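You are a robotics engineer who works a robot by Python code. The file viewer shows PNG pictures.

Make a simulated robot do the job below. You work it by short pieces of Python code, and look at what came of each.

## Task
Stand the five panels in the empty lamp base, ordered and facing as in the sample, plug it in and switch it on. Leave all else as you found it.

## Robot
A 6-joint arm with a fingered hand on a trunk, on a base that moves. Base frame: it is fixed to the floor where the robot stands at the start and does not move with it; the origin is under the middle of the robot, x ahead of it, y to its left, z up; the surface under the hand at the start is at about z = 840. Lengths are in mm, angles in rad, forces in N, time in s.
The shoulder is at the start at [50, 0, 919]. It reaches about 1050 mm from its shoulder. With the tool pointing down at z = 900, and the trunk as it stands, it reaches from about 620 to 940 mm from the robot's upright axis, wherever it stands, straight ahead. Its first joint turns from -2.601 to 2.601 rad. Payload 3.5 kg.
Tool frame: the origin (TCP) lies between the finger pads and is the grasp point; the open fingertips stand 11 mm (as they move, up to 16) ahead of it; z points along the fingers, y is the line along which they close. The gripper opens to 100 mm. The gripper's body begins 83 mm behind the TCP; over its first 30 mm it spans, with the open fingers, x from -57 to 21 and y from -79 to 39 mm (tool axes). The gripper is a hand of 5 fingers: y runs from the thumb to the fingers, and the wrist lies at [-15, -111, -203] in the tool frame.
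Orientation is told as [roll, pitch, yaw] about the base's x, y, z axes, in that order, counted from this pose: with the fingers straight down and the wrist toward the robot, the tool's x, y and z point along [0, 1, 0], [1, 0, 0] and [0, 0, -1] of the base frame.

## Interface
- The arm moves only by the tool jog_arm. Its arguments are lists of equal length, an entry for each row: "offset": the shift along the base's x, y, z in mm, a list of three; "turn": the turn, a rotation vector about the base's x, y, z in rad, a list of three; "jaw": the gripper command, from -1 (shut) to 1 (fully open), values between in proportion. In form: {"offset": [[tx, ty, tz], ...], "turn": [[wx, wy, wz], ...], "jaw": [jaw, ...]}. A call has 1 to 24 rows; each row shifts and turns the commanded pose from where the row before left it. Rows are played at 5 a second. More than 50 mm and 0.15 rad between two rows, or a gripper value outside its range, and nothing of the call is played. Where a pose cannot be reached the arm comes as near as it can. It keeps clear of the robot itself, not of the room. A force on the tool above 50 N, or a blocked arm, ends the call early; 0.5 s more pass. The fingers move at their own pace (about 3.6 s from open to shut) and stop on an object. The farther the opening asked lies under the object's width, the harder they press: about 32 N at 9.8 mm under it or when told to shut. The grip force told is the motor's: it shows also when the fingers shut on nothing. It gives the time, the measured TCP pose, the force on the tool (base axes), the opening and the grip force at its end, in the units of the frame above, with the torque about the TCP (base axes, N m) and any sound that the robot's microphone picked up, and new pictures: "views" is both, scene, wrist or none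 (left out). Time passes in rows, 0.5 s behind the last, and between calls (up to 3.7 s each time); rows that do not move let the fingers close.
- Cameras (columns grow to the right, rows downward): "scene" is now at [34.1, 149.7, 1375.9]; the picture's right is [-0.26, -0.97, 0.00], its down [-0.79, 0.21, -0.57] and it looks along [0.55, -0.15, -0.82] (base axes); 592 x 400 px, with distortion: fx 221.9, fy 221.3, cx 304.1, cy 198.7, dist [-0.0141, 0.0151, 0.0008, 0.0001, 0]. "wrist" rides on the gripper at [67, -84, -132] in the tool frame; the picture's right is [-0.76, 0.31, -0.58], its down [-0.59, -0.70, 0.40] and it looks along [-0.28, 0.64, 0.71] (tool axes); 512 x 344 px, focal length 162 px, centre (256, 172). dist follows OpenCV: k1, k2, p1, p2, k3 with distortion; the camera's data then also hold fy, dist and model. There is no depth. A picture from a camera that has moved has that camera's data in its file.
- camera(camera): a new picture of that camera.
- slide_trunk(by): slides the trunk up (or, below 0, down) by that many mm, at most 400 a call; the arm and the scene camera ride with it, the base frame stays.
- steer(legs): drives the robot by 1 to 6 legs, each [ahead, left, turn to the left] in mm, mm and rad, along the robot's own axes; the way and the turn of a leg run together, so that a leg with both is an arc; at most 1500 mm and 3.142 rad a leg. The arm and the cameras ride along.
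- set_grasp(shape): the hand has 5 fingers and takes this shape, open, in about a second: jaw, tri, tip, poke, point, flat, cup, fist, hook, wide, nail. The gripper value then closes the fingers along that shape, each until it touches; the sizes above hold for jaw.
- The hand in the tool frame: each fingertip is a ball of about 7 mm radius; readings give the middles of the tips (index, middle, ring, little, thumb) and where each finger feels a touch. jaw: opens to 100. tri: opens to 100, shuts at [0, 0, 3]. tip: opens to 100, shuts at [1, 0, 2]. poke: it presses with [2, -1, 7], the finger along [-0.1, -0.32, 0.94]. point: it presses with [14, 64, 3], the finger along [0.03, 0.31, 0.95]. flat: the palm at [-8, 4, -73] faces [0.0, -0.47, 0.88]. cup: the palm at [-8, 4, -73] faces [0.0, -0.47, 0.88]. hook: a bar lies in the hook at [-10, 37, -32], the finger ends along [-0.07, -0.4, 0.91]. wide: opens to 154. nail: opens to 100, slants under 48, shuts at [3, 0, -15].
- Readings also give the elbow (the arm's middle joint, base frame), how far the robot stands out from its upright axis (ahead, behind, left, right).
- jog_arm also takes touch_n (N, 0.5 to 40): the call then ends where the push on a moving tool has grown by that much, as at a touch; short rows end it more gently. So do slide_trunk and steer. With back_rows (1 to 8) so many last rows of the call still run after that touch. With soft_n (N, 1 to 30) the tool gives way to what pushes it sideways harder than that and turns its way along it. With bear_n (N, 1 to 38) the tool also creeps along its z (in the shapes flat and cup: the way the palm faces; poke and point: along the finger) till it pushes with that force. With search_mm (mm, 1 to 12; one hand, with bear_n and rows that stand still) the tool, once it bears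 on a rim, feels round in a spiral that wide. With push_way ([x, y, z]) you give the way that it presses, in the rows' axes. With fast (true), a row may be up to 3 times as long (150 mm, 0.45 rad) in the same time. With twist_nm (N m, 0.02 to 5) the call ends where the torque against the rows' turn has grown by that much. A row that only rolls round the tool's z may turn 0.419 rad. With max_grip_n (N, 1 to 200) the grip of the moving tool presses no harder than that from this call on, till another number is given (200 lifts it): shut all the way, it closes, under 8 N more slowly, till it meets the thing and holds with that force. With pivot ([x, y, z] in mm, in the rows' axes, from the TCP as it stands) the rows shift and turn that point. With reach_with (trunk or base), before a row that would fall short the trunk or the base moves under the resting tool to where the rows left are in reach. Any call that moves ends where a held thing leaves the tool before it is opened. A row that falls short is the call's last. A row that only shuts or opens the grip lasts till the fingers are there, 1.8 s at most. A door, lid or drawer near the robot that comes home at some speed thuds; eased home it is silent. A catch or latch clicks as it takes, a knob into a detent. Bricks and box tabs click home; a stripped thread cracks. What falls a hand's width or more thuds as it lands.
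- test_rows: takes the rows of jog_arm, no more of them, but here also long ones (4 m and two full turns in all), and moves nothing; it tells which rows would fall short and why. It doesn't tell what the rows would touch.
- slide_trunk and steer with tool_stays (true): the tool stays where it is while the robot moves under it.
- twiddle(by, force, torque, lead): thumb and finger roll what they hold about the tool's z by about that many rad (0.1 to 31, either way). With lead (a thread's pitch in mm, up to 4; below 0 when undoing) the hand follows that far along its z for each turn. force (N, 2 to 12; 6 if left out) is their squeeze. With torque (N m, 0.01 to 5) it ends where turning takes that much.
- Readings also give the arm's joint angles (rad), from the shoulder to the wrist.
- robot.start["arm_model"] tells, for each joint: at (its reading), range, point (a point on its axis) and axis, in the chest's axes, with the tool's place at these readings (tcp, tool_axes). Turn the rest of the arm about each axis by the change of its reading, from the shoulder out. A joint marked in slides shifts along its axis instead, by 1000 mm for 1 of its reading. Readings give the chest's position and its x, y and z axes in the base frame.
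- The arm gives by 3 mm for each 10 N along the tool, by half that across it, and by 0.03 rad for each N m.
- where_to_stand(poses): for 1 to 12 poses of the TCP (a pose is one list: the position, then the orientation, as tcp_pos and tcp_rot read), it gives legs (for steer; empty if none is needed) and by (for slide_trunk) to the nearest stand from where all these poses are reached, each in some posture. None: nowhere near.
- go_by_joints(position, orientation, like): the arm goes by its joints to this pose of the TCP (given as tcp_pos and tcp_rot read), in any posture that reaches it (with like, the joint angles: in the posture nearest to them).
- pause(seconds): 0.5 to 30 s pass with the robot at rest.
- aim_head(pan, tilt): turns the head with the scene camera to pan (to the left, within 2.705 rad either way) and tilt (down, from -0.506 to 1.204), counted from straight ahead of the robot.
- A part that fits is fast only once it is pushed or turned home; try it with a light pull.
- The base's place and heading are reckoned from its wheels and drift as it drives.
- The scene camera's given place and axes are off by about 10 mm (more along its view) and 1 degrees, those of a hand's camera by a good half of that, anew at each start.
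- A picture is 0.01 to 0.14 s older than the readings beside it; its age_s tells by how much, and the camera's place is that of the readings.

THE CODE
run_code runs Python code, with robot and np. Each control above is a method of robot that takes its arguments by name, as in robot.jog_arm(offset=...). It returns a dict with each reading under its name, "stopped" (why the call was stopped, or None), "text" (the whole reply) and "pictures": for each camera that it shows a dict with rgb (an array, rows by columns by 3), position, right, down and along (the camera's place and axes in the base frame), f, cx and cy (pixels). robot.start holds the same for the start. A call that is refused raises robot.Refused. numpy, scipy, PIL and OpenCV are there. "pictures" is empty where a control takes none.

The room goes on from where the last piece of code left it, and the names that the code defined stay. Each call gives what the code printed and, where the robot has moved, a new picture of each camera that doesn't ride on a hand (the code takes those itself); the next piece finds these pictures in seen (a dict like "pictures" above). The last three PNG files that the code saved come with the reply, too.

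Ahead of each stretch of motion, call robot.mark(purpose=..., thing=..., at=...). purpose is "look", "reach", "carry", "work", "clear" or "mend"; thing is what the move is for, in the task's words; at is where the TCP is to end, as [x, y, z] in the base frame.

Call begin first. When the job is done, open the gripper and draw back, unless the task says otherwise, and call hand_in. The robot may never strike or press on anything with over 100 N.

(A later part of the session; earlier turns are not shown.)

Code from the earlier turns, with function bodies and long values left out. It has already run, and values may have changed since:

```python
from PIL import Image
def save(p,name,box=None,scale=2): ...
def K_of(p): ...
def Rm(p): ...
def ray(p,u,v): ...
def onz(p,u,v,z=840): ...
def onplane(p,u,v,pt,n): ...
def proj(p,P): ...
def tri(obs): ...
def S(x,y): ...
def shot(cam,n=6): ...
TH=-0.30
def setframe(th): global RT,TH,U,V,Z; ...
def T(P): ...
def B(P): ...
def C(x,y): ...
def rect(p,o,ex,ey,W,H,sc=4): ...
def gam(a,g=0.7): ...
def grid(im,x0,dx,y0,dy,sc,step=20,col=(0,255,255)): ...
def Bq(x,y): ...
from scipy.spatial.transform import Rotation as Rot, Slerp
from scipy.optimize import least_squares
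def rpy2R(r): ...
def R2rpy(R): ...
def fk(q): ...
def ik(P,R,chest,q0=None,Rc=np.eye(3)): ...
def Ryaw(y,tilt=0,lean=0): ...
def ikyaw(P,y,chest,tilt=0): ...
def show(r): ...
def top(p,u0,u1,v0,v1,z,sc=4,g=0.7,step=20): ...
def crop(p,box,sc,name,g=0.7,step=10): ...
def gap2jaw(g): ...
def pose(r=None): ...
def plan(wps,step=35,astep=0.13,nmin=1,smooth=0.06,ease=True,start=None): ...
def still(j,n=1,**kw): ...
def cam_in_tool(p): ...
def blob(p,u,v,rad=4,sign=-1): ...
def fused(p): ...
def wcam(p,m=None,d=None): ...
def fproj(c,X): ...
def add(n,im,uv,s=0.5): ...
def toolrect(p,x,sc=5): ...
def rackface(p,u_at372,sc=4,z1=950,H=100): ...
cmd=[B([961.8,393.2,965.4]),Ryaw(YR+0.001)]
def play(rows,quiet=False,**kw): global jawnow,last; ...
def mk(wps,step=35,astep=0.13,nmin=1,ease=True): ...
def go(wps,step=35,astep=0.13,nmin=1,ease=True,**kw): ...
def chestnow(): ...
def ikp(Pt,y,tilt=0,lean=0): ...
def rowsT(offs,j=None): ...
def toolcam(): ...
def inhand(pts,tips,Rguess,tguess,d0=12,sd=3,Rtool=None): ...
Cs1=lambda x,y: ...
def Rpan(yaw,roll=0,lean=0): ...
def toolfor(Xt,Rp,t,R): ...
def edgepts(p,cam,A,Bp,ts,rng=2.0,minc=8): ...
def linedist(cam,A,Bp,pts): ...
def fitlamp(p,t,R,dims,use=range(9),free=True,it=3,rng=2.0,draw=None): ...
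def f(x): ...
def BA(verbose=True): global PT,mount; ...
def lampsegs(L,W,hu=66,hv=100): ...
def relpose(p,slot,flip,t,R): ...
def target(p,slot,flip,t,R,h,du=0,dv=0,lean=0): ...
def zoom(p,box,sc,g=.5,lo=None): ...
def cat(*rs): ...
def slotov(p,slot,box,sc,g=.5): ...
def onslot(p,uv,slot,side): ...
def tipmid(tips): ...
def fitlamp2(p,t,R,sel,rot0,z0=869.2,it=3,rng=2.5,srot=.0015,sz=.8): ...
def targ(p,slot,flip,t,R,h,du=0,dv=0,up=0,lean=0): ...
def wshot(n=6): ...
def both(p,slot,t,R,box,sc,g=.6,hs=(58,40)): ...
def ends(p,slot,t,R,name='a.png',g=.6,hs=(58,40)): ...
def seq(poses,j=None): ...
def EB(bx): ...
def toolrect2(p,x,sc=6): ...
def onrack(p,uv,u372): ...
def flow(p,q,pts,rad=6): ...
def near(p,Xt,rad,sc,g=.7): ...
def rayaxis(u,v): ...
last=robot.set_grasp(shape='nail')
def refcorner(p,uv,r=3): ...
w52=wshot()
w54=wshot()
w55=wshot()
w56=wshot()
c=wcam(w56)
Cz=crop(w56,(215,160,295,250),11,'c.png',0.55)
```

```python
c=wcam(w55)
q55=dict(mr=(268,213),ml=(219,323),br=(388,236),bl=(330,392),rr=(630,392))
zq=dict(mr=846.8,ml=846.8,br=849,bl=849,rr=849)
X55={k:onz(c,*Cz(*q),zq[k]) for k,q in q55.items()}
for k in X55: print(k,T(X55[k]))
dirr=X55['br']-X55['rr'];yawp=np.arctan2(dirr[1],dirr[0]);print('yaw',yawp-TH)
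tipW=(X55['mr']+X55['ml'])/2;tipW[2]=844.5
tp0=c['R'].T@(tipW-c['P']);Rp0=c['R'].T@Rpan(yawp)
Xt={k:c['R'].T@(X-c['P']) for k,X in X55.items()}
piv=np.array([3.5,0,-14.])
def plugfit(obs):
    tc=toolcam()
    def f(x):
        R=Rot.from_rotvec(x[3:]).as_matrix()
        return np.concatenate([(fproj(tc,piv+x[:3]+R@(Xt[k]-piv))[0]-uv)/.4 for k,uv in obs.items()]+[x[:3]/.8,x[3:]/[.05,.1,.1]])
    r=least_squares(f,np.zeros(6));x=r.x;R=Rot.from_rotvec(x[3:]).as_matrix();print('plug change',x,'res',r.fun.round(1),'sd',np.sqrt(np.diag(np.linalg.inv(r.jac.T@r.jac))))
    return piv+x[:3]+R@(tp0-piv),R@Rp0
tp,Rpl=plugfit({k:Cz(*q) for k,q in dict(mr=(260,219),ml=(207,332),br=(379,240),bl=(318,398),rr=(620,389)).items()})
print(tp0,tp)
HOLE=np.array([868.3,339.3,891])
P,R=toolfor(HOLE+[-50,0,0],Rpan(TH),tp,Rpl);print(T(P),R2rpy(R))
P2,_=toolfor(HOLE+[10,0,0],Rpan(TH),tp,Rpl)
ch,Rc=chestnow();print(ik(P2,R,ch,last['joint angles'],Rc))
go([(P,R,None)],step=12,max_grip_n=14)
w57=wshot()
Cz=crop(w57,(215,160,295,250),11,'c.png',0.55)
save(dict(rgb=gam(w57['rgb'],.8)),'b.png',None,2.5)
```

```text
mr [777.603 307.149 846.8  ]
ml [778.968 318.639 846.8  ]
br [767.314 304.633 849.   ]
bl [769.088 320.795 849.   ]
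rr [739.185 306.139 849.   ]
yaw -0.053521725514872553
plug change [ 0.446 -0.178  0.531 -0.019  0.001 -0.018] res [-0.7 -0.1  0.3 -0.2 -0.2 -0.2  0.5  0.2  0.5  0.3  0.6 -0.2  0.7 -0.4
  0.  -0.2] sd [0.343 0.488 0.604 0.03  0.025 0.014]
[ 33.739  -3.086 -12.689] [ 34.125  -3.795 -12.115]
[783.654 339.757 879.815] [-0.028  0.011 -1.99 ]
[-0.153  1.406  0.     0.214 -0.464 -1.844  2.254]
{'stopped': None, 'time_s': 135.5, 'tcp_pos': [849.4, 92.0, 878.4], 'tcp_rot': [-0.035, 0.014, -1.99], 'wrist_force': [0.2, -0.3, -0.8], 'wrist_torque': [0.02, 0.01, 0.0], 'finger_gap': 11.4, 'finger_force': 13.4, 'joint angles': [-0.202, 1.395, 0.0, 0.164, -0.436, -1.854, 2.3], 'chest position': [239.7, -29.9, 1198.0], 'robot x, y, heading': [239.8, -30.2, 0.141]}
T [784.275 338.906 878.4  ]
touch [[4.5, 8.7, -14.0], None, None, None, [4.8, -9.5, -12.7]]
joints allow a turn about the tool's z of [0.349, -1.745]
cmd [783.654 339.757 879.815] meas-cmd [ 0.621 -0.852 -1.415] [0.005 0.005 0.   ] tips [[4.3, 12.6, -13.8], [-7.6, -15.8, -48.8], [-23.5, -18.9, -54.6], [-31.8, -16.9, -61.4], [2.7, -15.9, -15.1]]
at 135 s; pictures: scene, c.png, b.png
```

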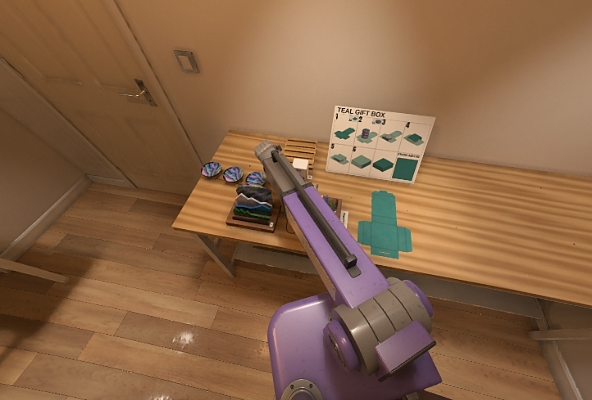

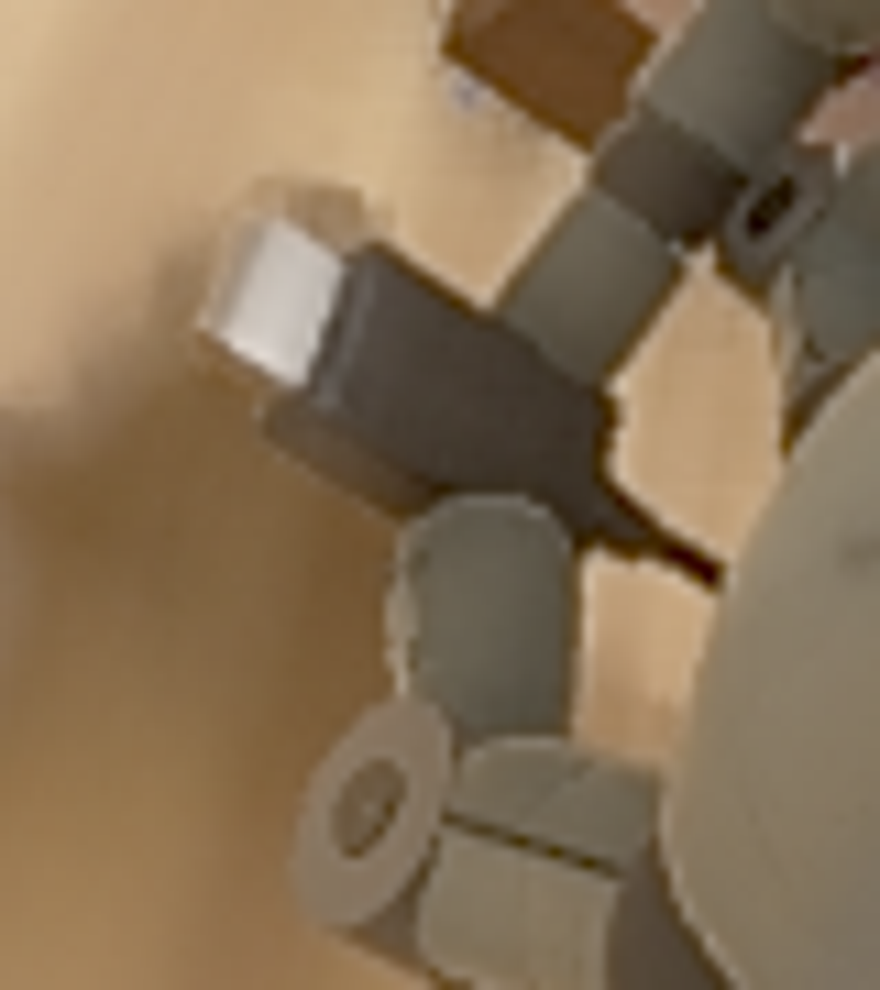

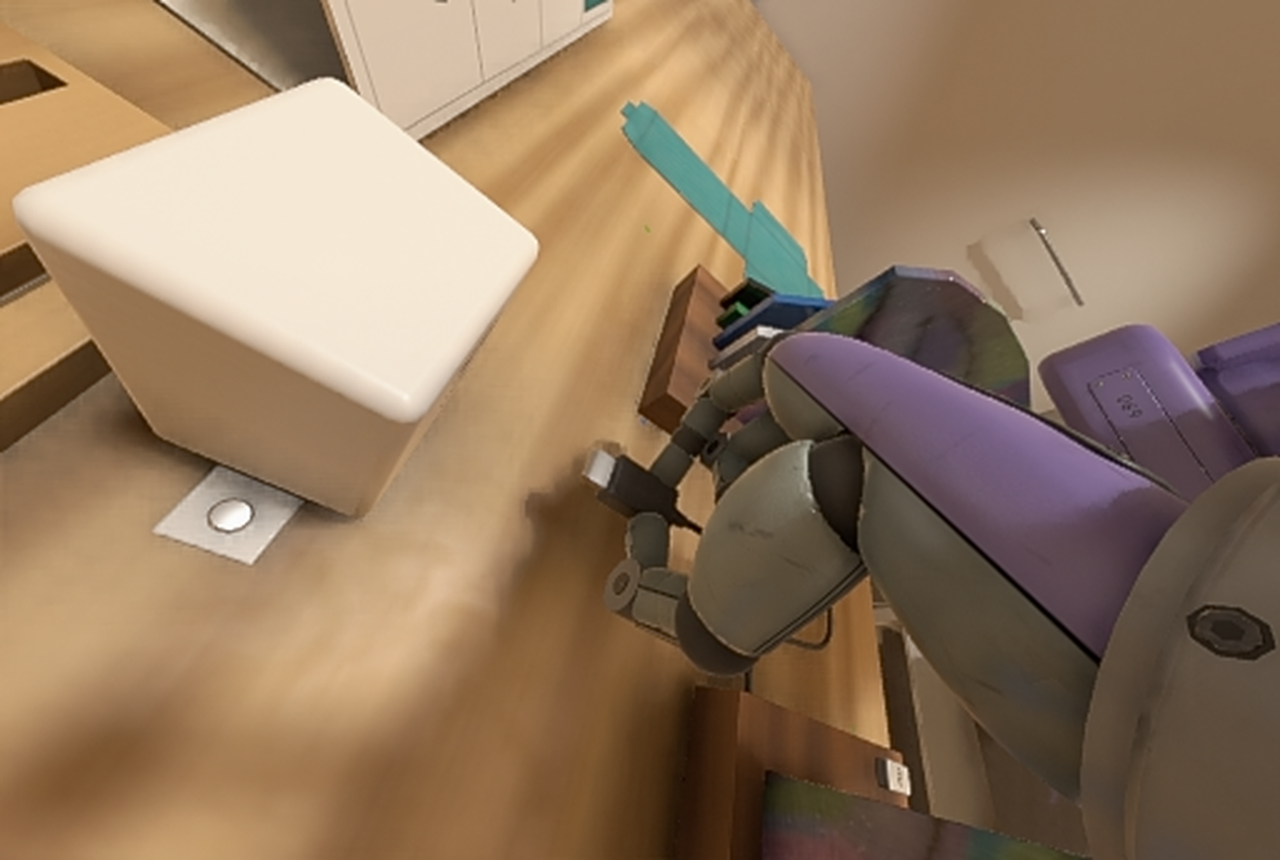

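```python
c=wcam(w57)
tp,Rpl=plugfit({k:Cz(*q) for k,q in dict(mr=(259,216),ml=(205,328),br=(378,237),bl=(316,396),rr=(618,392)).items()})
tipw=T(c['P']+c['R']@tp);print('tip',tipw)
E=edgepts(w57,c,B([869,368,840]),B([869,312,840]),np.linspace(0,1,10),2.5,3);print([round(T(onz(c,*e,840.3))[0],1) for e in E])
for n,q in dict(tab_bl=(151,533),tab_fl=(251,566)).items(): print(n,T(onz(c,q[0]/2.5-.5,q[1]/2.5-.5,PT[n][2])-PT[n]))
def face(p,u,sc=8): return grid(gam(rect(wcam(p),(u,360,910),(0,-1,0),(0,0,-1),42,36,sc),.8),360,-1,910,-1,sc,10)
Image.fromarray(np.vstack([np.hstack([face(p,u) for p in (w52,w54,w55,w56)]) for u in (867,868,869)])).save('a.png')
Image.fromarray(np.hstack([top(c,765,830,315,365,tipw[2]+dz,10,step=10,g=.5) for dz in (2.3,4.5)])).save('b.png')
Cf=crop(w57,(130,90,225,215),8,'c.png',0.9)
```

```text
plug change [ 0.629 -0.321  0.616 -0.018  0.004 -0.007] res [-0.5 -0.1  0.3 -0.2 -0.2  0.2  0.4  0.   0.5  0.   0.8 -0.4  0.8 -0.4
  0.  -0.1] sd [0.341 0.488 0.604 0.03  0.025 0.014]
tip [818.965 337.915 889.741]
[np.float64(870.0), np.float64(870.6), np.float64(871.0), np.float64(869.5), np.float64(869.5), np.float64(869.5), np.float64(869.4), np.float64(870.6), np.float64(869.1)]
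tab_bl [0.887 0.783 0.   ]
tab_fl [0.95  0.783 0.   ]
at 135 s; pictures: a.png, b.png, c.png
```

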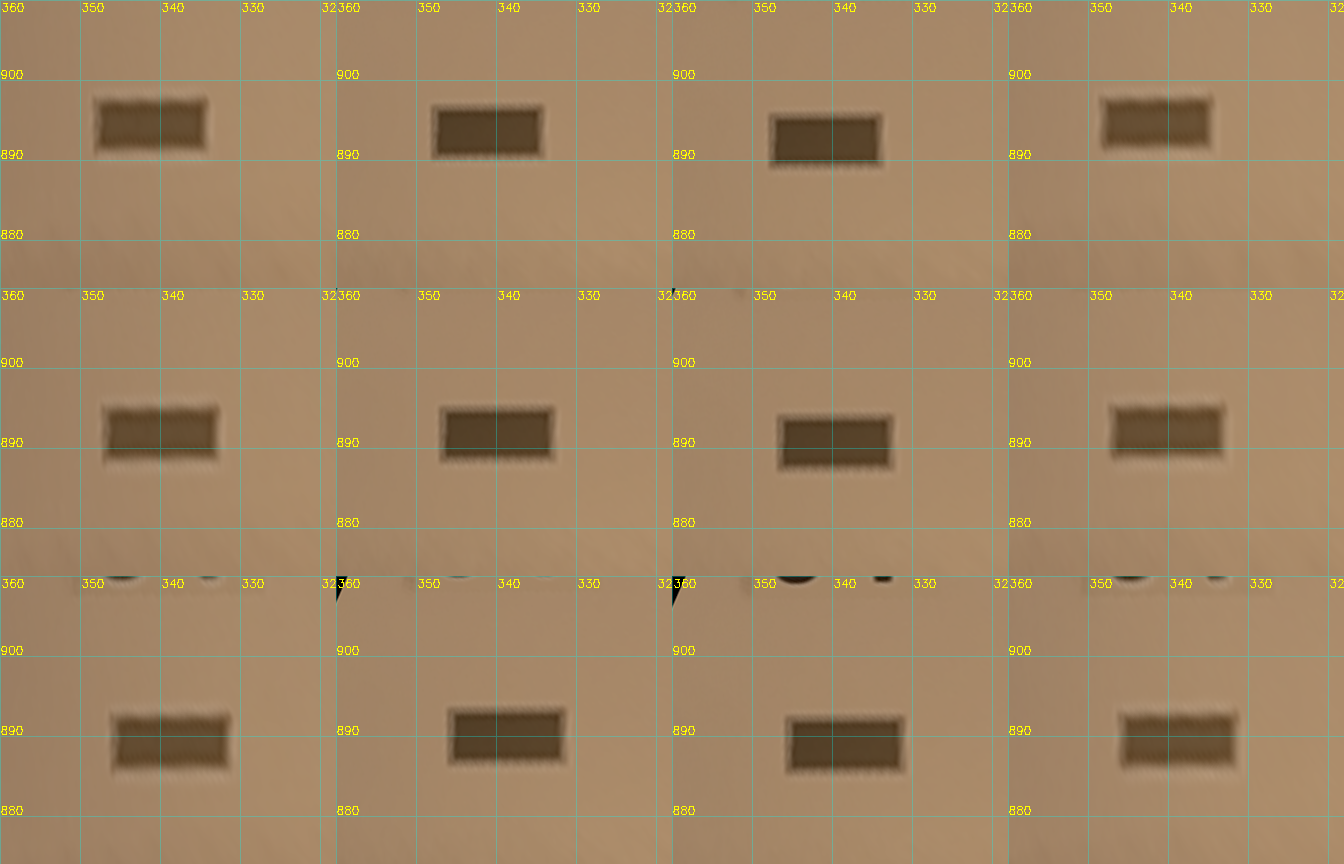

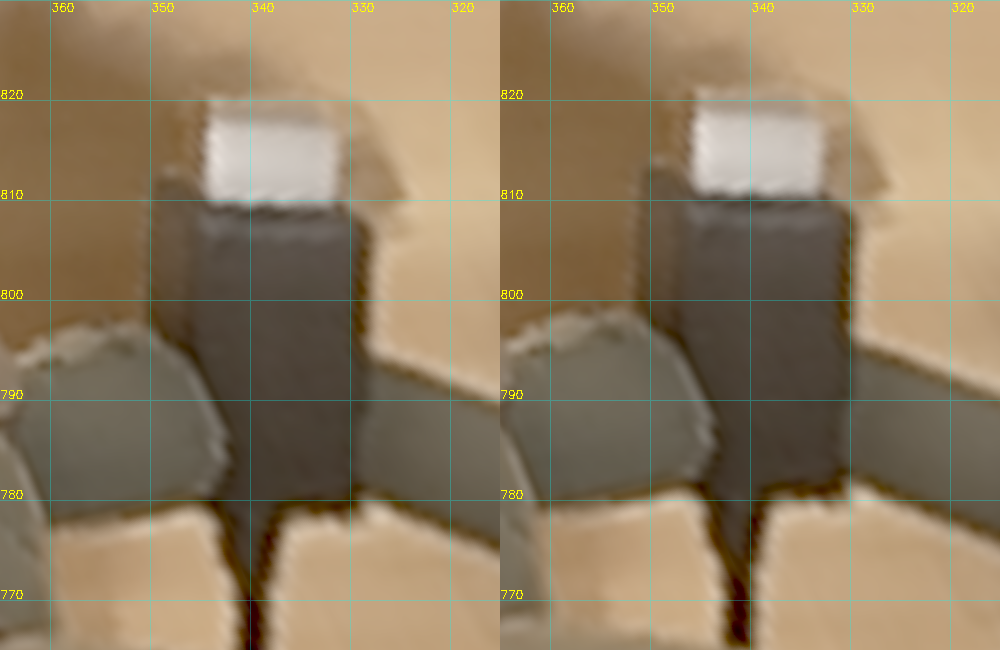

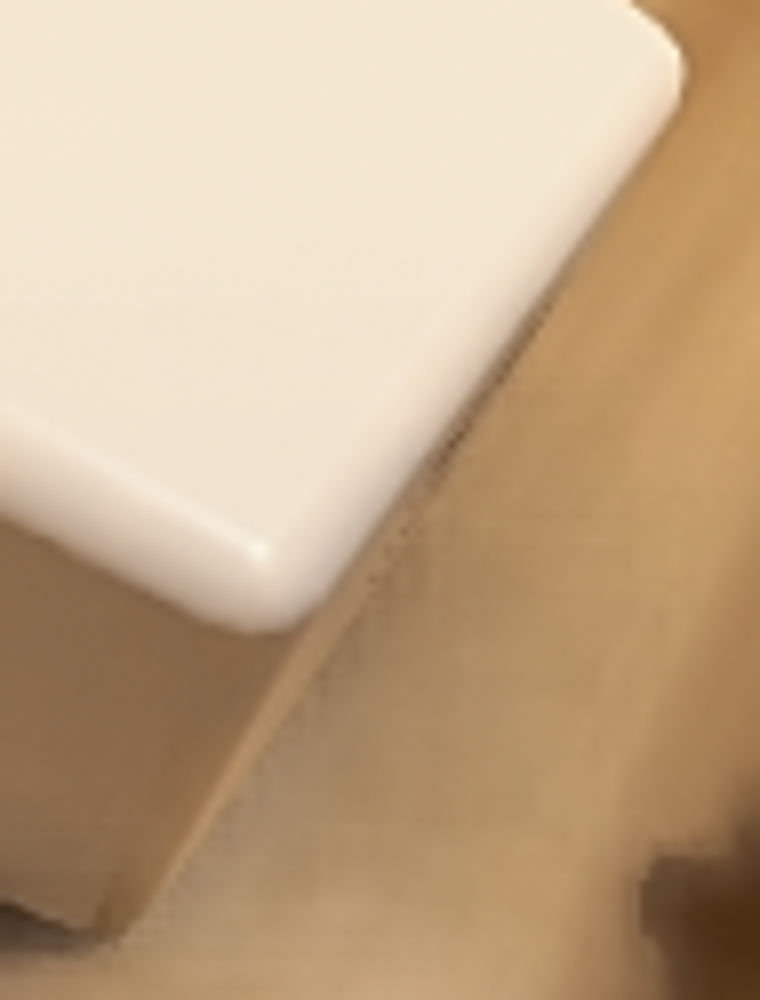

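```python
HOLE=np.array([868.9,338.7,889.9])
Rpl=Rot.from_rotvec([0,0,0.03]).as_matrix()@Rpl
print('plug ang',Rot.from_matrix(RT@c['R']@Rpl).as_rotvec())
Pnow=c['P']-B([0.7,0.6,0])
P,R=toolfor(HOLE+[-4,0,0],Rpan(TH),tp,Rpl)
print(T(P-Pnow))
robot.mark(purpose='carry',thing='plug',at=list(P))
go([(cmd[0]+P-Pnow,R@c['R'].T@cmd[1],None)],step=10)
w58=wshot();c=wcam(w58);print('tip',T(c['P']+c['R']@tp))
save(dict(rgb=gam(w58['rgb'],.8)),'b.png',None,2.5)
for n in ['tab_bl','tab_fl','T_blue','card']: print(n,((fproj(c,PT[n])[0]+.5)*2.5).round(1))
```

```text
plug ang [ 0.003  0.004 -0.04 ]
[46.679 -0.049  0.023]
{'stopped': None, 'time_s': 137.0, 'tcp_pos': [892.4, 80.8, 879.1], 'tcp_rot': [-0.029, 0.005, -1.951], 'wrist_force': [-1.2, -0.1, -0.5], 'wrist_torque': [0.02, 0.0, 0.03], 'finger_gap': 11.4, 'finger_force': 14.5, 'joint angles': [-0.171, 1.403, 0.0, 0.199, -0.476, -1.834, 2.234], 'chest position': [239.8, -29.9, 1198.0], 'robot x, y, heading': [239.8, -30.2, 0.141]}
T [828.664 340.913 879.1  ]
touch [[3.8, 8.3, -14.4], None, None, None, [4.7, -8.6, -13.0]]
joints allow a turn about the tool's z of [0.524, -4.712]
cmd [830.332 339.708 879.838] meas-cmd [-1.668  1.205 -0.738] [-0.001  0.006 -0.001] tips [[4.3, 12.6, -13.8], [-7.6, -15.8, -48.8], [-23.5, -18.9, -54.6], [-31.8, -16.9, -61.4], [2.7, -15.9, -15.1]]
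tip [863.979 340.912 890.103]
tab_bl [337.2 575.7]
tab_fl [408.9 603.8]
T_blue [529.1 262.5]
card [483.9 233.1]
at 137 s; pictures: scene, b.png
```

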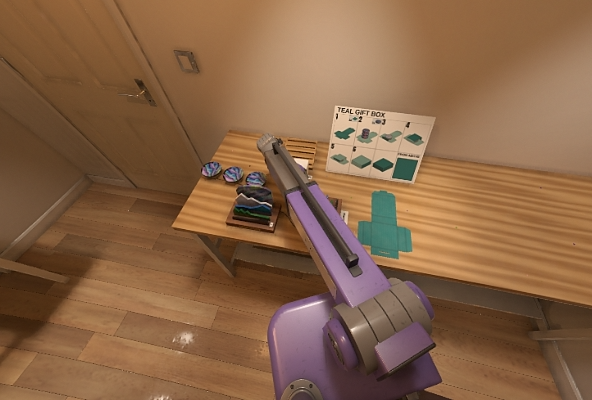

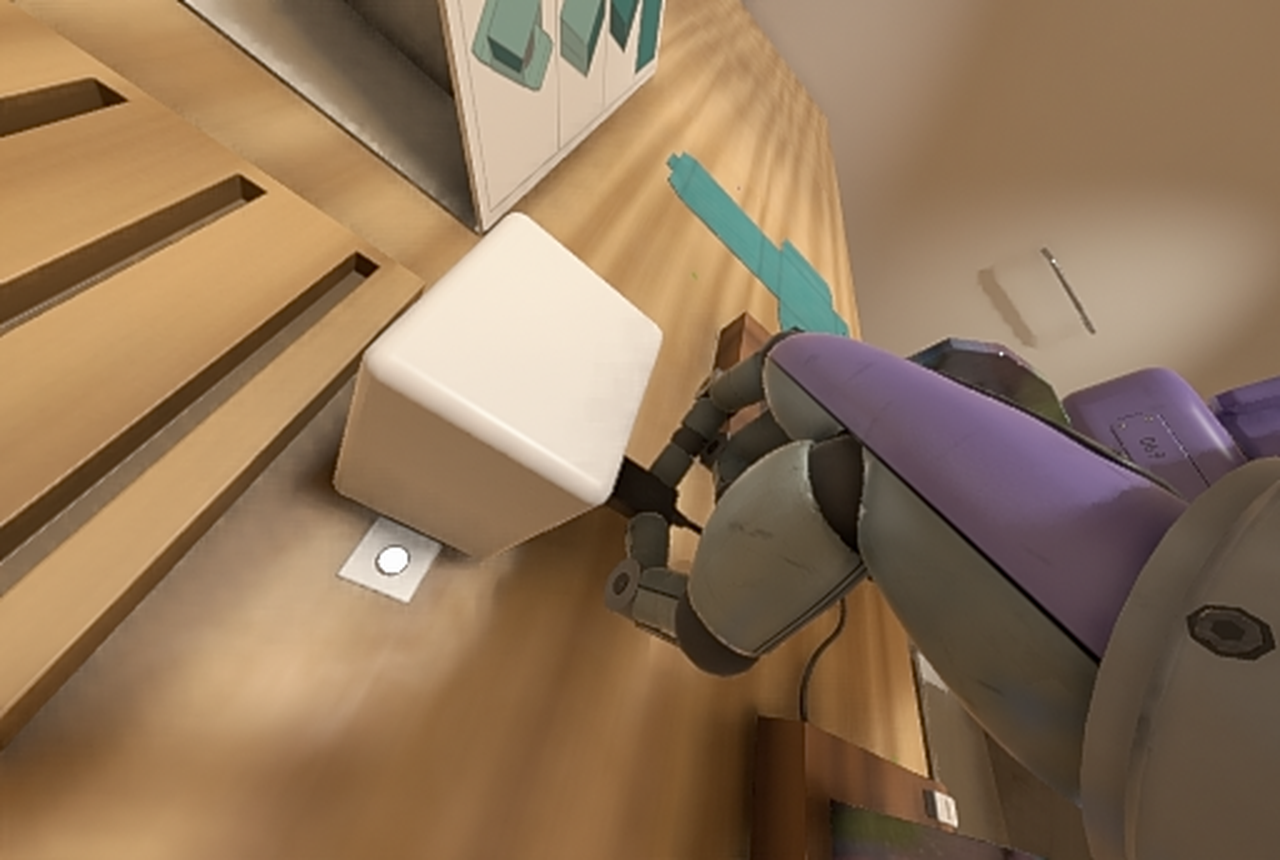

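```python
robot.mark(purpose='work',thing='plug',at=list(cmd[0]+B([15,-2,0])))
play(rowsT([(1.5,-1.8,-0.2),(1.5,0,0),(2,0,0),(2,0,0),(2,0,0),(2.5,0,0),(2.5,0,0)]),touch_n=3.5)
w59=wshot();c=wcam(w59);print('tip',T(c['P']+c['R']@tp),'F',T(last['wrist_force']))
Cz=crop(w59,(215,160,295,250),11,'c.png',0.55)
```

```text
{'stopped': "stopped in row 7: the force on the tool changed by as much as was asked; the commanded pose now lies on the row's line, as far along as the tool got", 'time_s': 138.8, 'tcp_pos': [899.8, 76.0, 879.1], 'tcp_rot': [-0.027, 0.005, -1.951], 'wrist_force': [-0.5, 0.9, -0.1], 'wrist_torque': [-0.01, -0.02, 0.04], 'finger_gap': 10.6, 'finger_force': 13.6, 'joint angles': [-0.161, 1.403, 0.0, 0.202, -0.482, -1.831, 2.224], 'chest position': [239.8, -29.8, 1198.0], 'robot x, y, heading': [239.8, -30.2, 0.141]}
T [837.152 338.515 879.1  ]
touch [[4.1, 8.7, -13.9], None, None, None, [4.7, -8.8, -11.6]]
joints allow a turn about the tool's z of [0.524, -4.712]
stopped in row 7 the force on the tool changed by as much as was asked; the commanded pose now lies on the row's line, as far along as the tool got
cmd [837.152 338.515 879.1  ] meas-cmd [0. 0. 0.] [0. 0. 0.] tips [[3.8, 14.0, -14.3], [-7.6, -15.8, -48.8], [-23.5, -18.9, -54.6], [-31.8, -16.9, -61.4], [2.7, -15.9, -15.1]]
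tip [871.511 338.892 890.18 ] F [-0.744  0.712 -0.1  ]
at 139 s; pictures: scene, c.png
```

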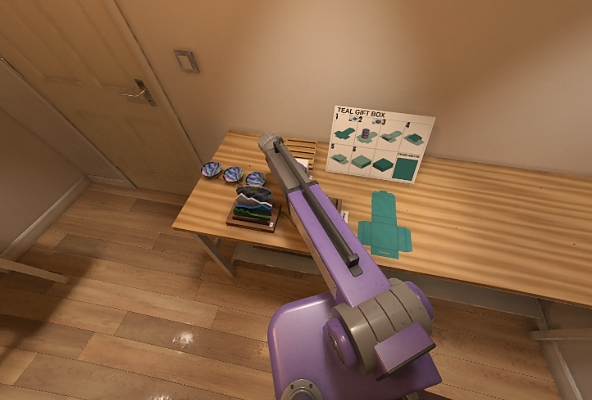

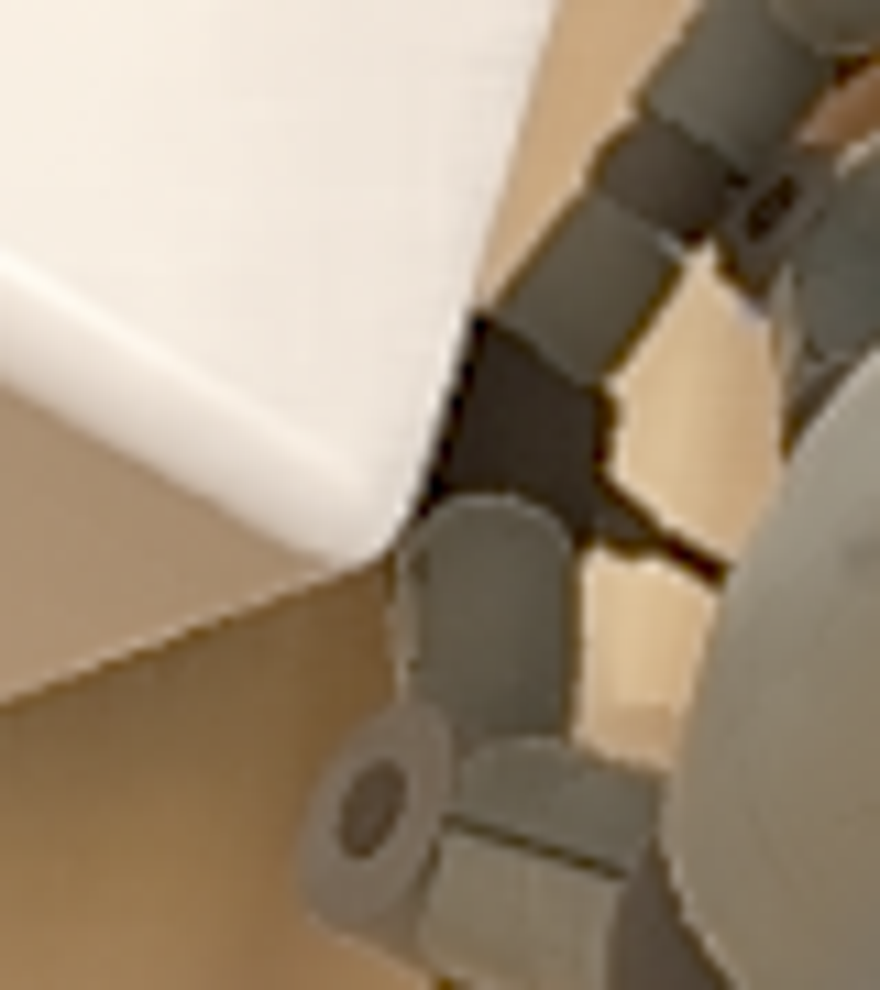

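```python
play(rowsT([(1.5,0,0)]*7),touch_n=12,max_grip_n=18)
w60=wshot();c=wcam(w60);print('tip',T(c['P']+c['R']@tp),'F',T(last['wrist_force']))
Cz=crop(w60,(215,160,295,250),11,'c.png',0.55)
```

```text
{'stopped': "stopped in row 7: the force on the tool changed by as much as was asked; the commanded pose now lies on the row's line, as far along as the tool got", 'time_s': 140.8, 'tcp_pos': [902.7, 74.5, 878.2], 'tcp_rot': [-0.026, 0.007, -1.95], 'wrist_force': [-3.9, 2.8, 1.0], 'wrist_torque': [0.0, -0.09, 0.05], 'finger_gap': 10.7, 'finger_force': 18.4, 'joint angles': [-0.159, 1.403, 0.0, 0.206, -0.482, -1.827, 2.222], 'chest position': [239.5, -29.7, 1198.0], 'robot x, y, heading': [239.9, -30.2, 0.141]}
T [840.366 337.939 878.2  ]
touch [[3.1, 9.4, -14.5], None, None, None, [4.0, -9.8, -11.7]]
joints allow a turn about the tool's z of [0.524, -4.712]
stopped in row 7 the force on the tool changed by as much as was asked; the commanded pose now lies on the row's line, as far along as the tool got
cmd [840.366 337.939 878.2  ] meas-cmd [0. 0. 0.] [0. 0. 0.] tips [[3.9, 13.1, -14.2], [-7.6, -15.8, -48.8], [-23.5, -18.9, -54.6], [-31.8, -16.9, -61.4], [2.0, -13.9, -14.6]]
tip [875.326 338.45  889.566] F [-4.553  1.522  1.   ]
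at 141 s; pictures: scene, c.png
```

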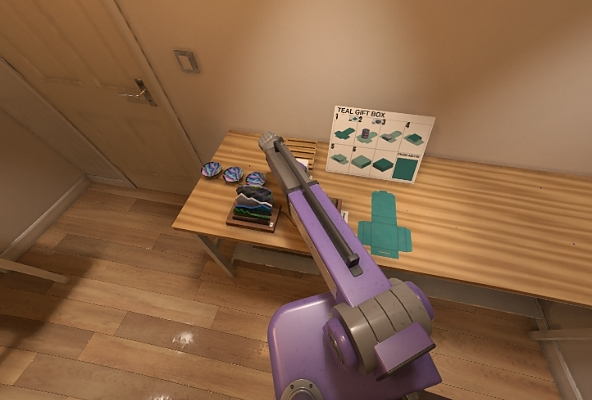

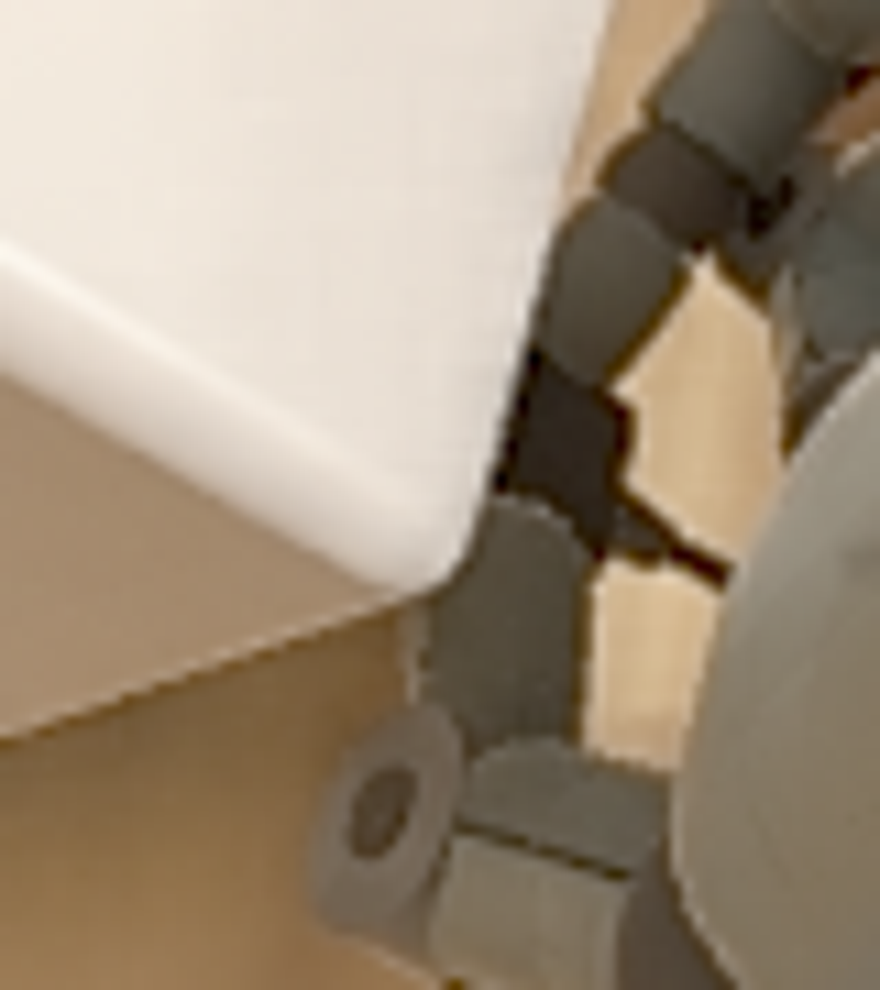

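```python
w61=wshot(); s61=shot('scene')
save(dict(rgb=gam(w61['rgb'])),'w61.png',None,2.5)
save(dict(rgb=gam(s61['rgb'])),'s61.png',None,2.5)
print(tp, HOLE)
```

```text
[ 34.351  -3.597 -12.134] [868.9 338.7 889.9]
at 141 s; pictures: w61.png, s61.png
```

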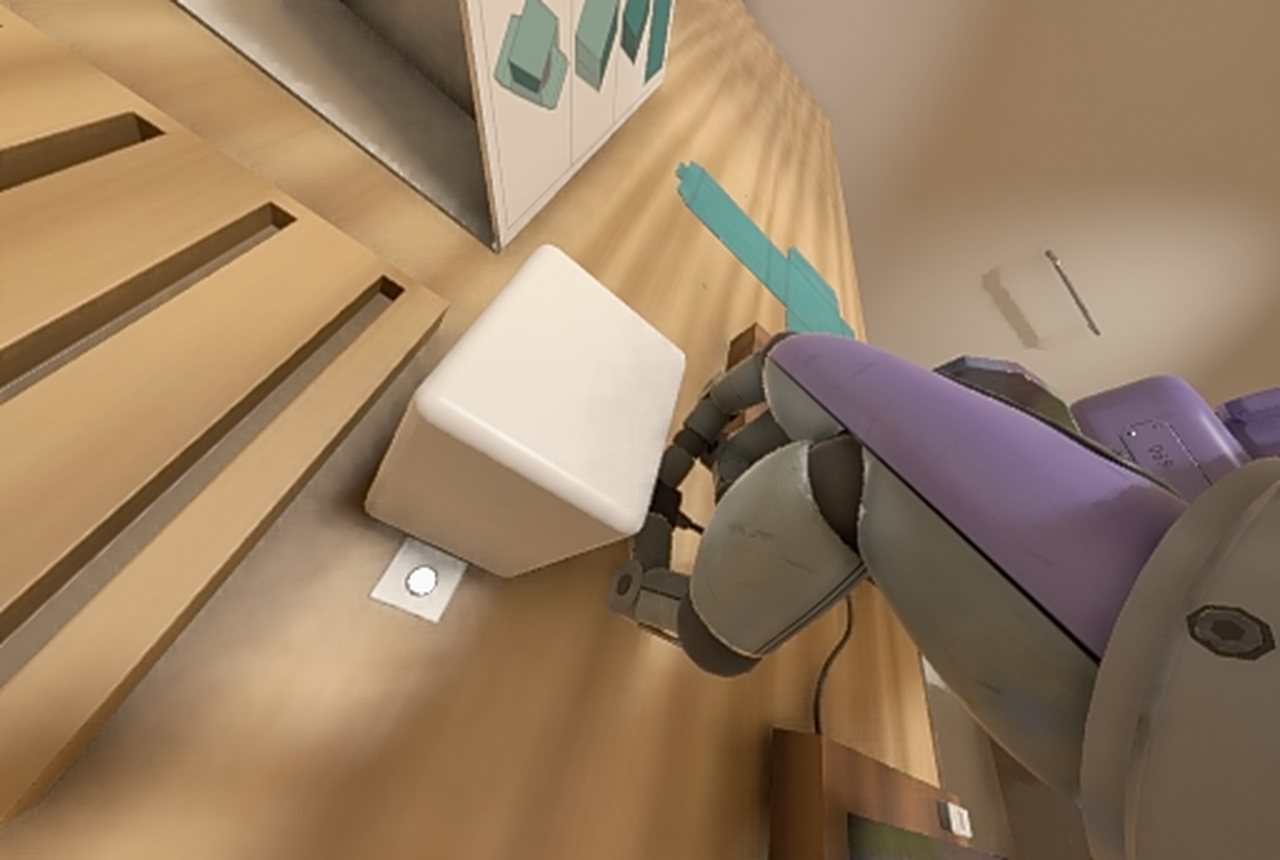

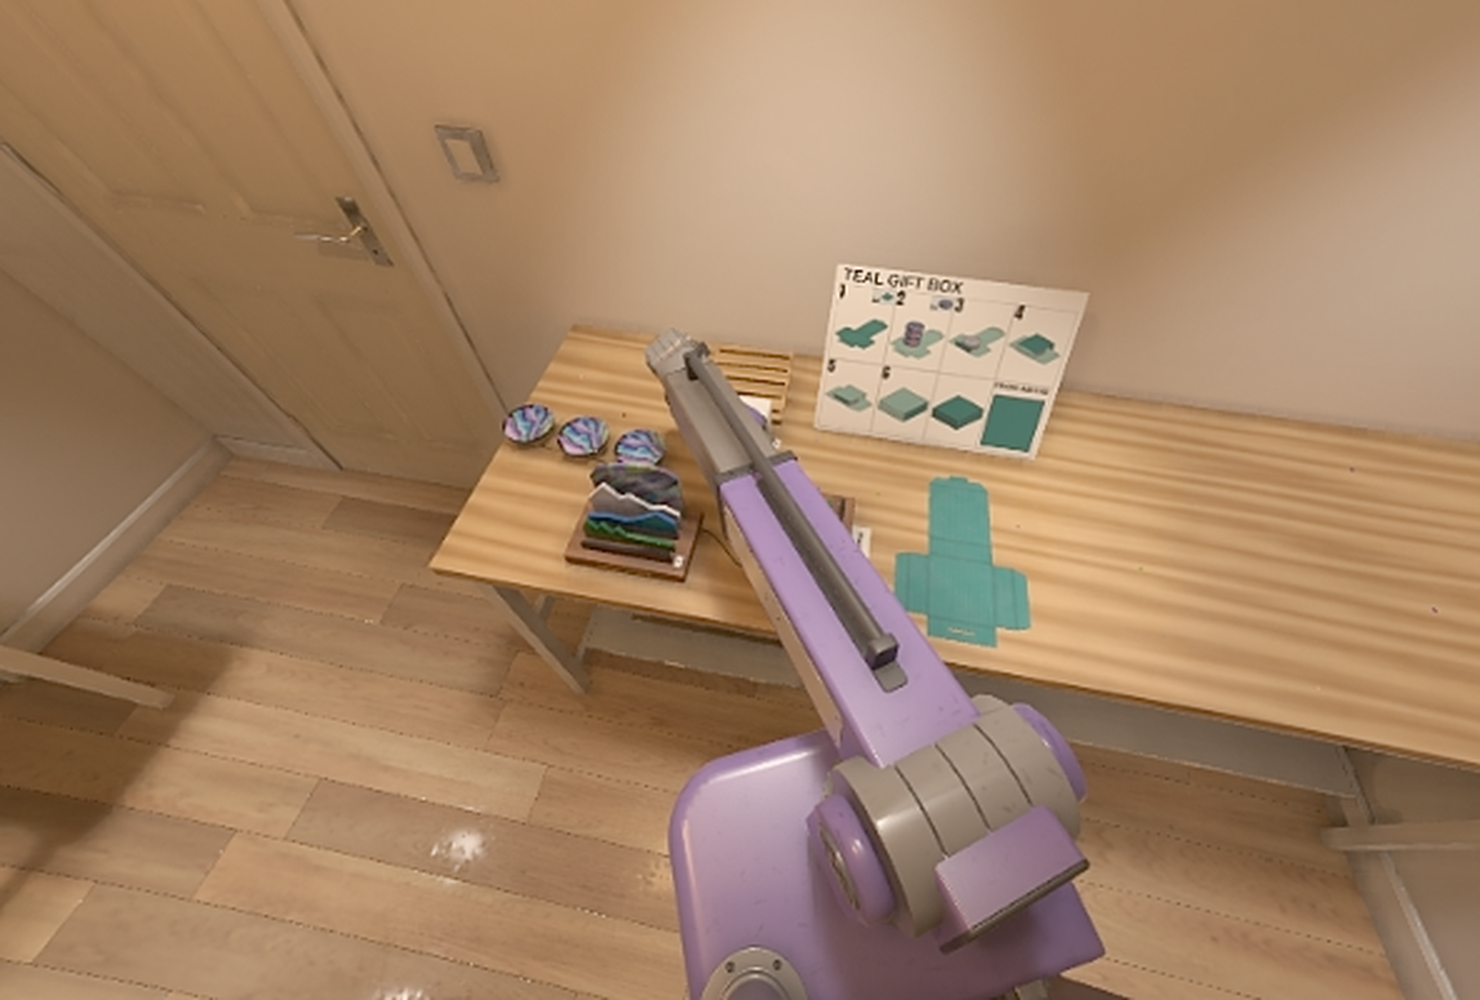

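```python
names=sorted([k for k in globals() if k[0]=='w' and k[1:].isdigit()],key=lambda s:int(s[1:]))
for k in names[-20:]:
    p=globals()[k]
    try:
        c=wcam(p)
        print(k,T(c['P']).round(1),p['r']['tcp_rot'],'cam',T(np.array(c['position'])).round(0), 'F',T(np.array(p['r']['wrist_force'])).round(1))
    except Exception as e: print(k,e)
```

```text
w42 [1121.6  374.9  973.3] [-0.156, -0.202, -0.235] cam [1010.  455. 1072.] F [-1.   0.3  0.3]
w43 [1057.6  426.6 1032.3] [-0.145, -0.097, -0.238] cam [ 957.  507. 1143.] F [ 0.8 -0.2 -1.7]
w44 [ 692.6  481.4 1032.4] [-0.133, -0.056, -0.134] cam [ 589.  550. 1148.] F [ 0.5  0.6 -2.4]
w45 [ 689.9  482.4 1011. ] [-0.165, 0.054, -0.327] cam [ 615.  573. 1133.] F [ 0.4 -0.2 -1.5]
w46 [ 689.7  483.6 1000.6] [-0.158, 0.049, -0.319] cam [ 613.  573. 1123.] F [ 0.4  0.1 -1.1]
w47 [ 690.   483.8 1000.1] [-0.158, 0.049, -0.319] cam [ 614.  573. 1122.] F [ 0.3  0.2 -1.3]
w48 [689.3 480.3 999.6] [-0.187, 0.033, -0.308] cam [ 610.  572. 1118.] F [-0.4 -0.2 -2.6]
w49 [688.3 478.1 985.8] [-0.167, 0.037, -0.312] cam [ 610.  568. 1106.] F [0.3 1.3 0.7]
w50 [687.7 477.  985.2] [-0.168, 0.036, -0.314] cam [ 609.  567. 1105.] F [ 0.2  0.3 -0.4]
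w51 [772.5 327.  953. ] [-0.03, -0.008, -2.024] cam [ 857.  400. 1081.] F [ 0.3 -0.5 -0.9]
w52 [745.7 314.4 862.5] [-0.029, -0.008, -2.024] cam [830. 387. 990.] F [ 0.9  0.1 -0.5]
w53 [743.5 310.8 838. ] [-0.029, -0.009, -2.024] cam [828. 384. 966.] F [ 0.6  0.3 -0.2]
w54 [744.2 314.5 834. ] [-0.026, -0.008, -2.025] cam [828. 387. 962.] F [0.6 0.8 1.9]
w55 [744.1 315.  832.8] [-0.026, -0.006, -2.025] cam [828. 388. 961.] F [-0.2  0.9  2.8]
w56 [747.2 317.5 859. ] [-0.026, -0.006, -2.025] cam [831. 390. 987.] F [-1.2  1.  -1.1]
w57 [784.  338.6 878.8] [-0.035, 0.014, -1.99] cam [ 866.  412. 1008.] F [ 0.3 -0.2 -0.8]
w58 [829.1 340.1 879. ] [-0.029, 0.005, -1.951] cam [ 908.  417. 1008.] F [-1.1 -0.5 -0.5]
w59 [836.7 338.1 879. ] [-0.027, 0.005, -1.951] cam [ 915.  415. 1008.] F [-0.7  0.7 -0.1]
w60 [840.5 337.7 878.3] [-0.026, 0.007, -1.95] cam [ 919.  415. 1007.] F [-4.6  1.5  1. ]
w61 [840.5 337.7 878.3] [-0.026, 0.007, -1.95] cam [ 919.  415. 1007.] F [-4.6  1.5  1. ]
at 141 s; pictures: none, as the robot has not moved
```

```python
ims=[]
for k in ['w44','w51','w52','w55','w56']:
    p=globals()[k];c=wcam(p);x,y=fproj(c,B(HOLE))[0];x=int(x);y=int(y);print(k,x,y)
    if 25<x<487 and 25<y<319: ims.append(zoom(p,(x-24,y-24,x+24,y+24),8,0.7))
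Image.fromarray(np.hstack(ims)).save('a.png')
ims=[]
for k in ['w56','w57','w58','w59','w60']:
    p=globals()[k];c=wcam(p);x,y=fproj(c,c['P']+c['R']@(tp-[15,0,0]))[0];x=int(x);y=int(y);print(k,x,y)
    ims.append(zoom(p,(x-32,y-32,x+32,y+32),6,0.6))
Image.fromarray(np.hstack(ims)).save('b.png')
```

```text
w44 277 207
w51 142 193
w52 93 137
w55 83 92
w56 101 132
w56 247 194
w57 247 194
w58 247 194
w59 247 194
w60 247 194
at 141 s; pictures: a.png, b.png
```

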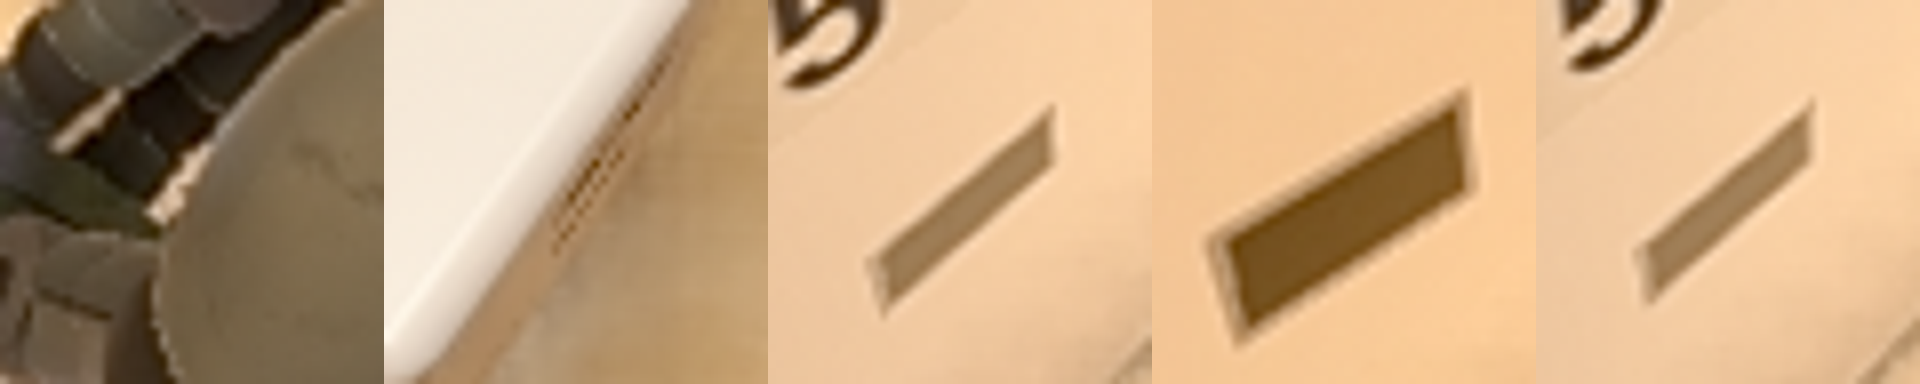

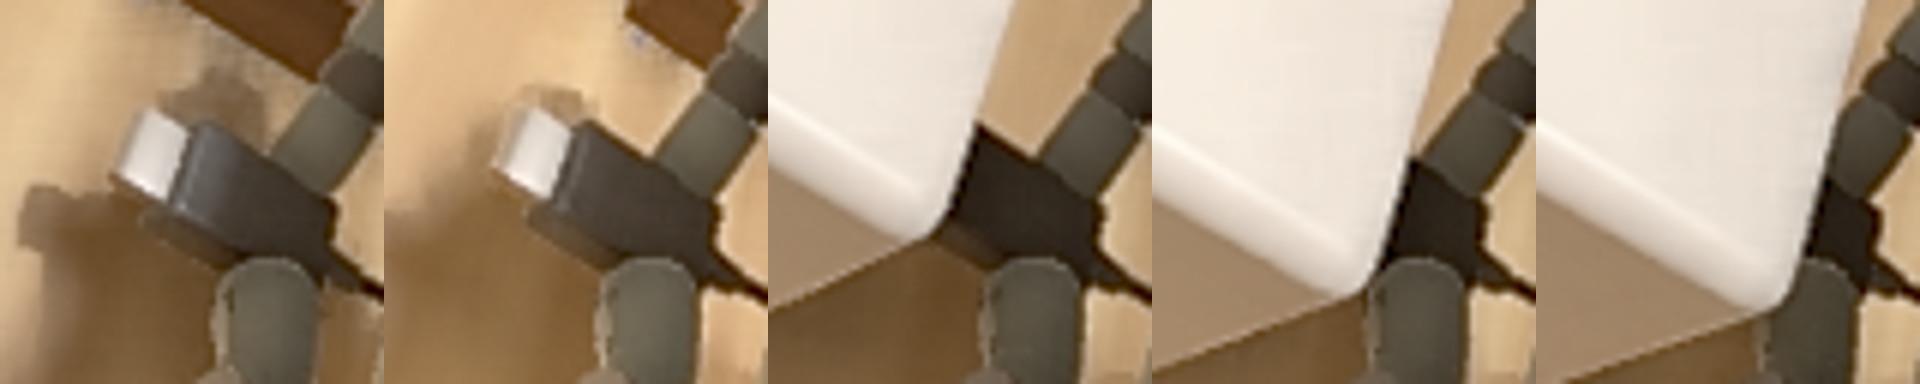

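```python
robot.mark(purpose='work',thing='plug',at=[float(x) for x in B(np.array([846,338.3,878.6]))])
play(rowsT([(1.5,0.1,0.1)]*6),touch_n=17,max_grip_n=22)
print(last['text'])
w62=wshot();c=wcam(w62);print('tip',T(c['P']+c['R']@tp),'F',T(np.array(last['wrist_force'])))
ims=[]
for k in ['w58','w59','w60','w62']:
    p=globals()[k];x,y=255,198
    ims.append(zoom(p,(x-32,y-32,x+32,y+32),7,0.6))
Image.fromarray(np.hstack(ims)).save('b.png')
```

```text
{'stopped': None, 'time_s': 142.2, 'tcp_pos': [908.0, 74.0, 879.3], 'tcp_rot': [-0.029, 0.006, -1.95], 'wrist_force': [-15.0, 3.2, 0.2], 'wrist_torque': [-0.01, -0.21, -0.06], 'finger_gap': 10.7, 'finger_force': 21.9, 'joint angles': [-0.154, 1.405, 0.0, 0.213, -0.483, -1.827, 2.218], 'chest position': [238.6, -29.9, 1198.0], 'robot x, y, heading': [239.7, -30.2, 0.141]}
T [845.577 339.027 879.3  ]
touch [[3.9, 9.0, -14.2], None, None, None, [1.3, -8.6, -12.5]]
joints allow a turn about the tool's z of [0.524, -4.712]
heard snap
cmd [849.366 338.539 878.8  ] meas-cmd [-3.789  0.489  0.5  ] [0.    0.003 0.   ] tips [[5.1, 13.0, -14.1], [-7.6, -15.8, -48.8], [-23.5, -18.9, -54.6], [-31.8, -16.9, -61.4], [0.9, -13.8, -15.2]]
time_s: 142.2
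tcp_pos: [908.0, 74.0, 879.3]
tcp_rot: [-0.029, 0.006, -1.95]
wrist_force: [-15.0, 3.2, 0.2]
wrist_torque: [-0.01, -0.21, -0.06]
finger_gap: 10.7
finger_force: 21.9
shape: nail
fingertips: [[5.1, 13.0, -14.1], [-7.6, -15.8, -48.8], [-23.5, -18.9, -54.6], [-31.8, -16.9, -61.4], [0.9, -13.8, -15.2]]
touch: [[3.9, 9.0, -14.2], -, -, -, [1.3, -8.6, -12.5]]
joint angles: [-0.154, 1.405, 0.0, 0.213, -0.483, -1.827, 2.218]
elbow: [844.5, 151.1, 1099.7]
joints allow a turn about the tool's z of: [0.524, -4.712]
trunk travel left (down, up): [-693.0, 17.0]
robot x, y, heading: [239.7, -30.2, 0.141]
stands out: [810.0, 351.0, 310.0, 310.0]
chest position: [238.6, -29.9, 1198.0]
chest axes: [[0.9893, 0.1457, 0.0003], [-0.1457, 0.9893, -0.0014], [-0.0005, 0.0013, 1.0]]
head pan, tilt: [-0.258, 0.962]
heard: snap
tip [880.828 339.192 890.348] F [-15.276  -1.376   0.2  ]
at 142 s; pictures: scene, b.png
```

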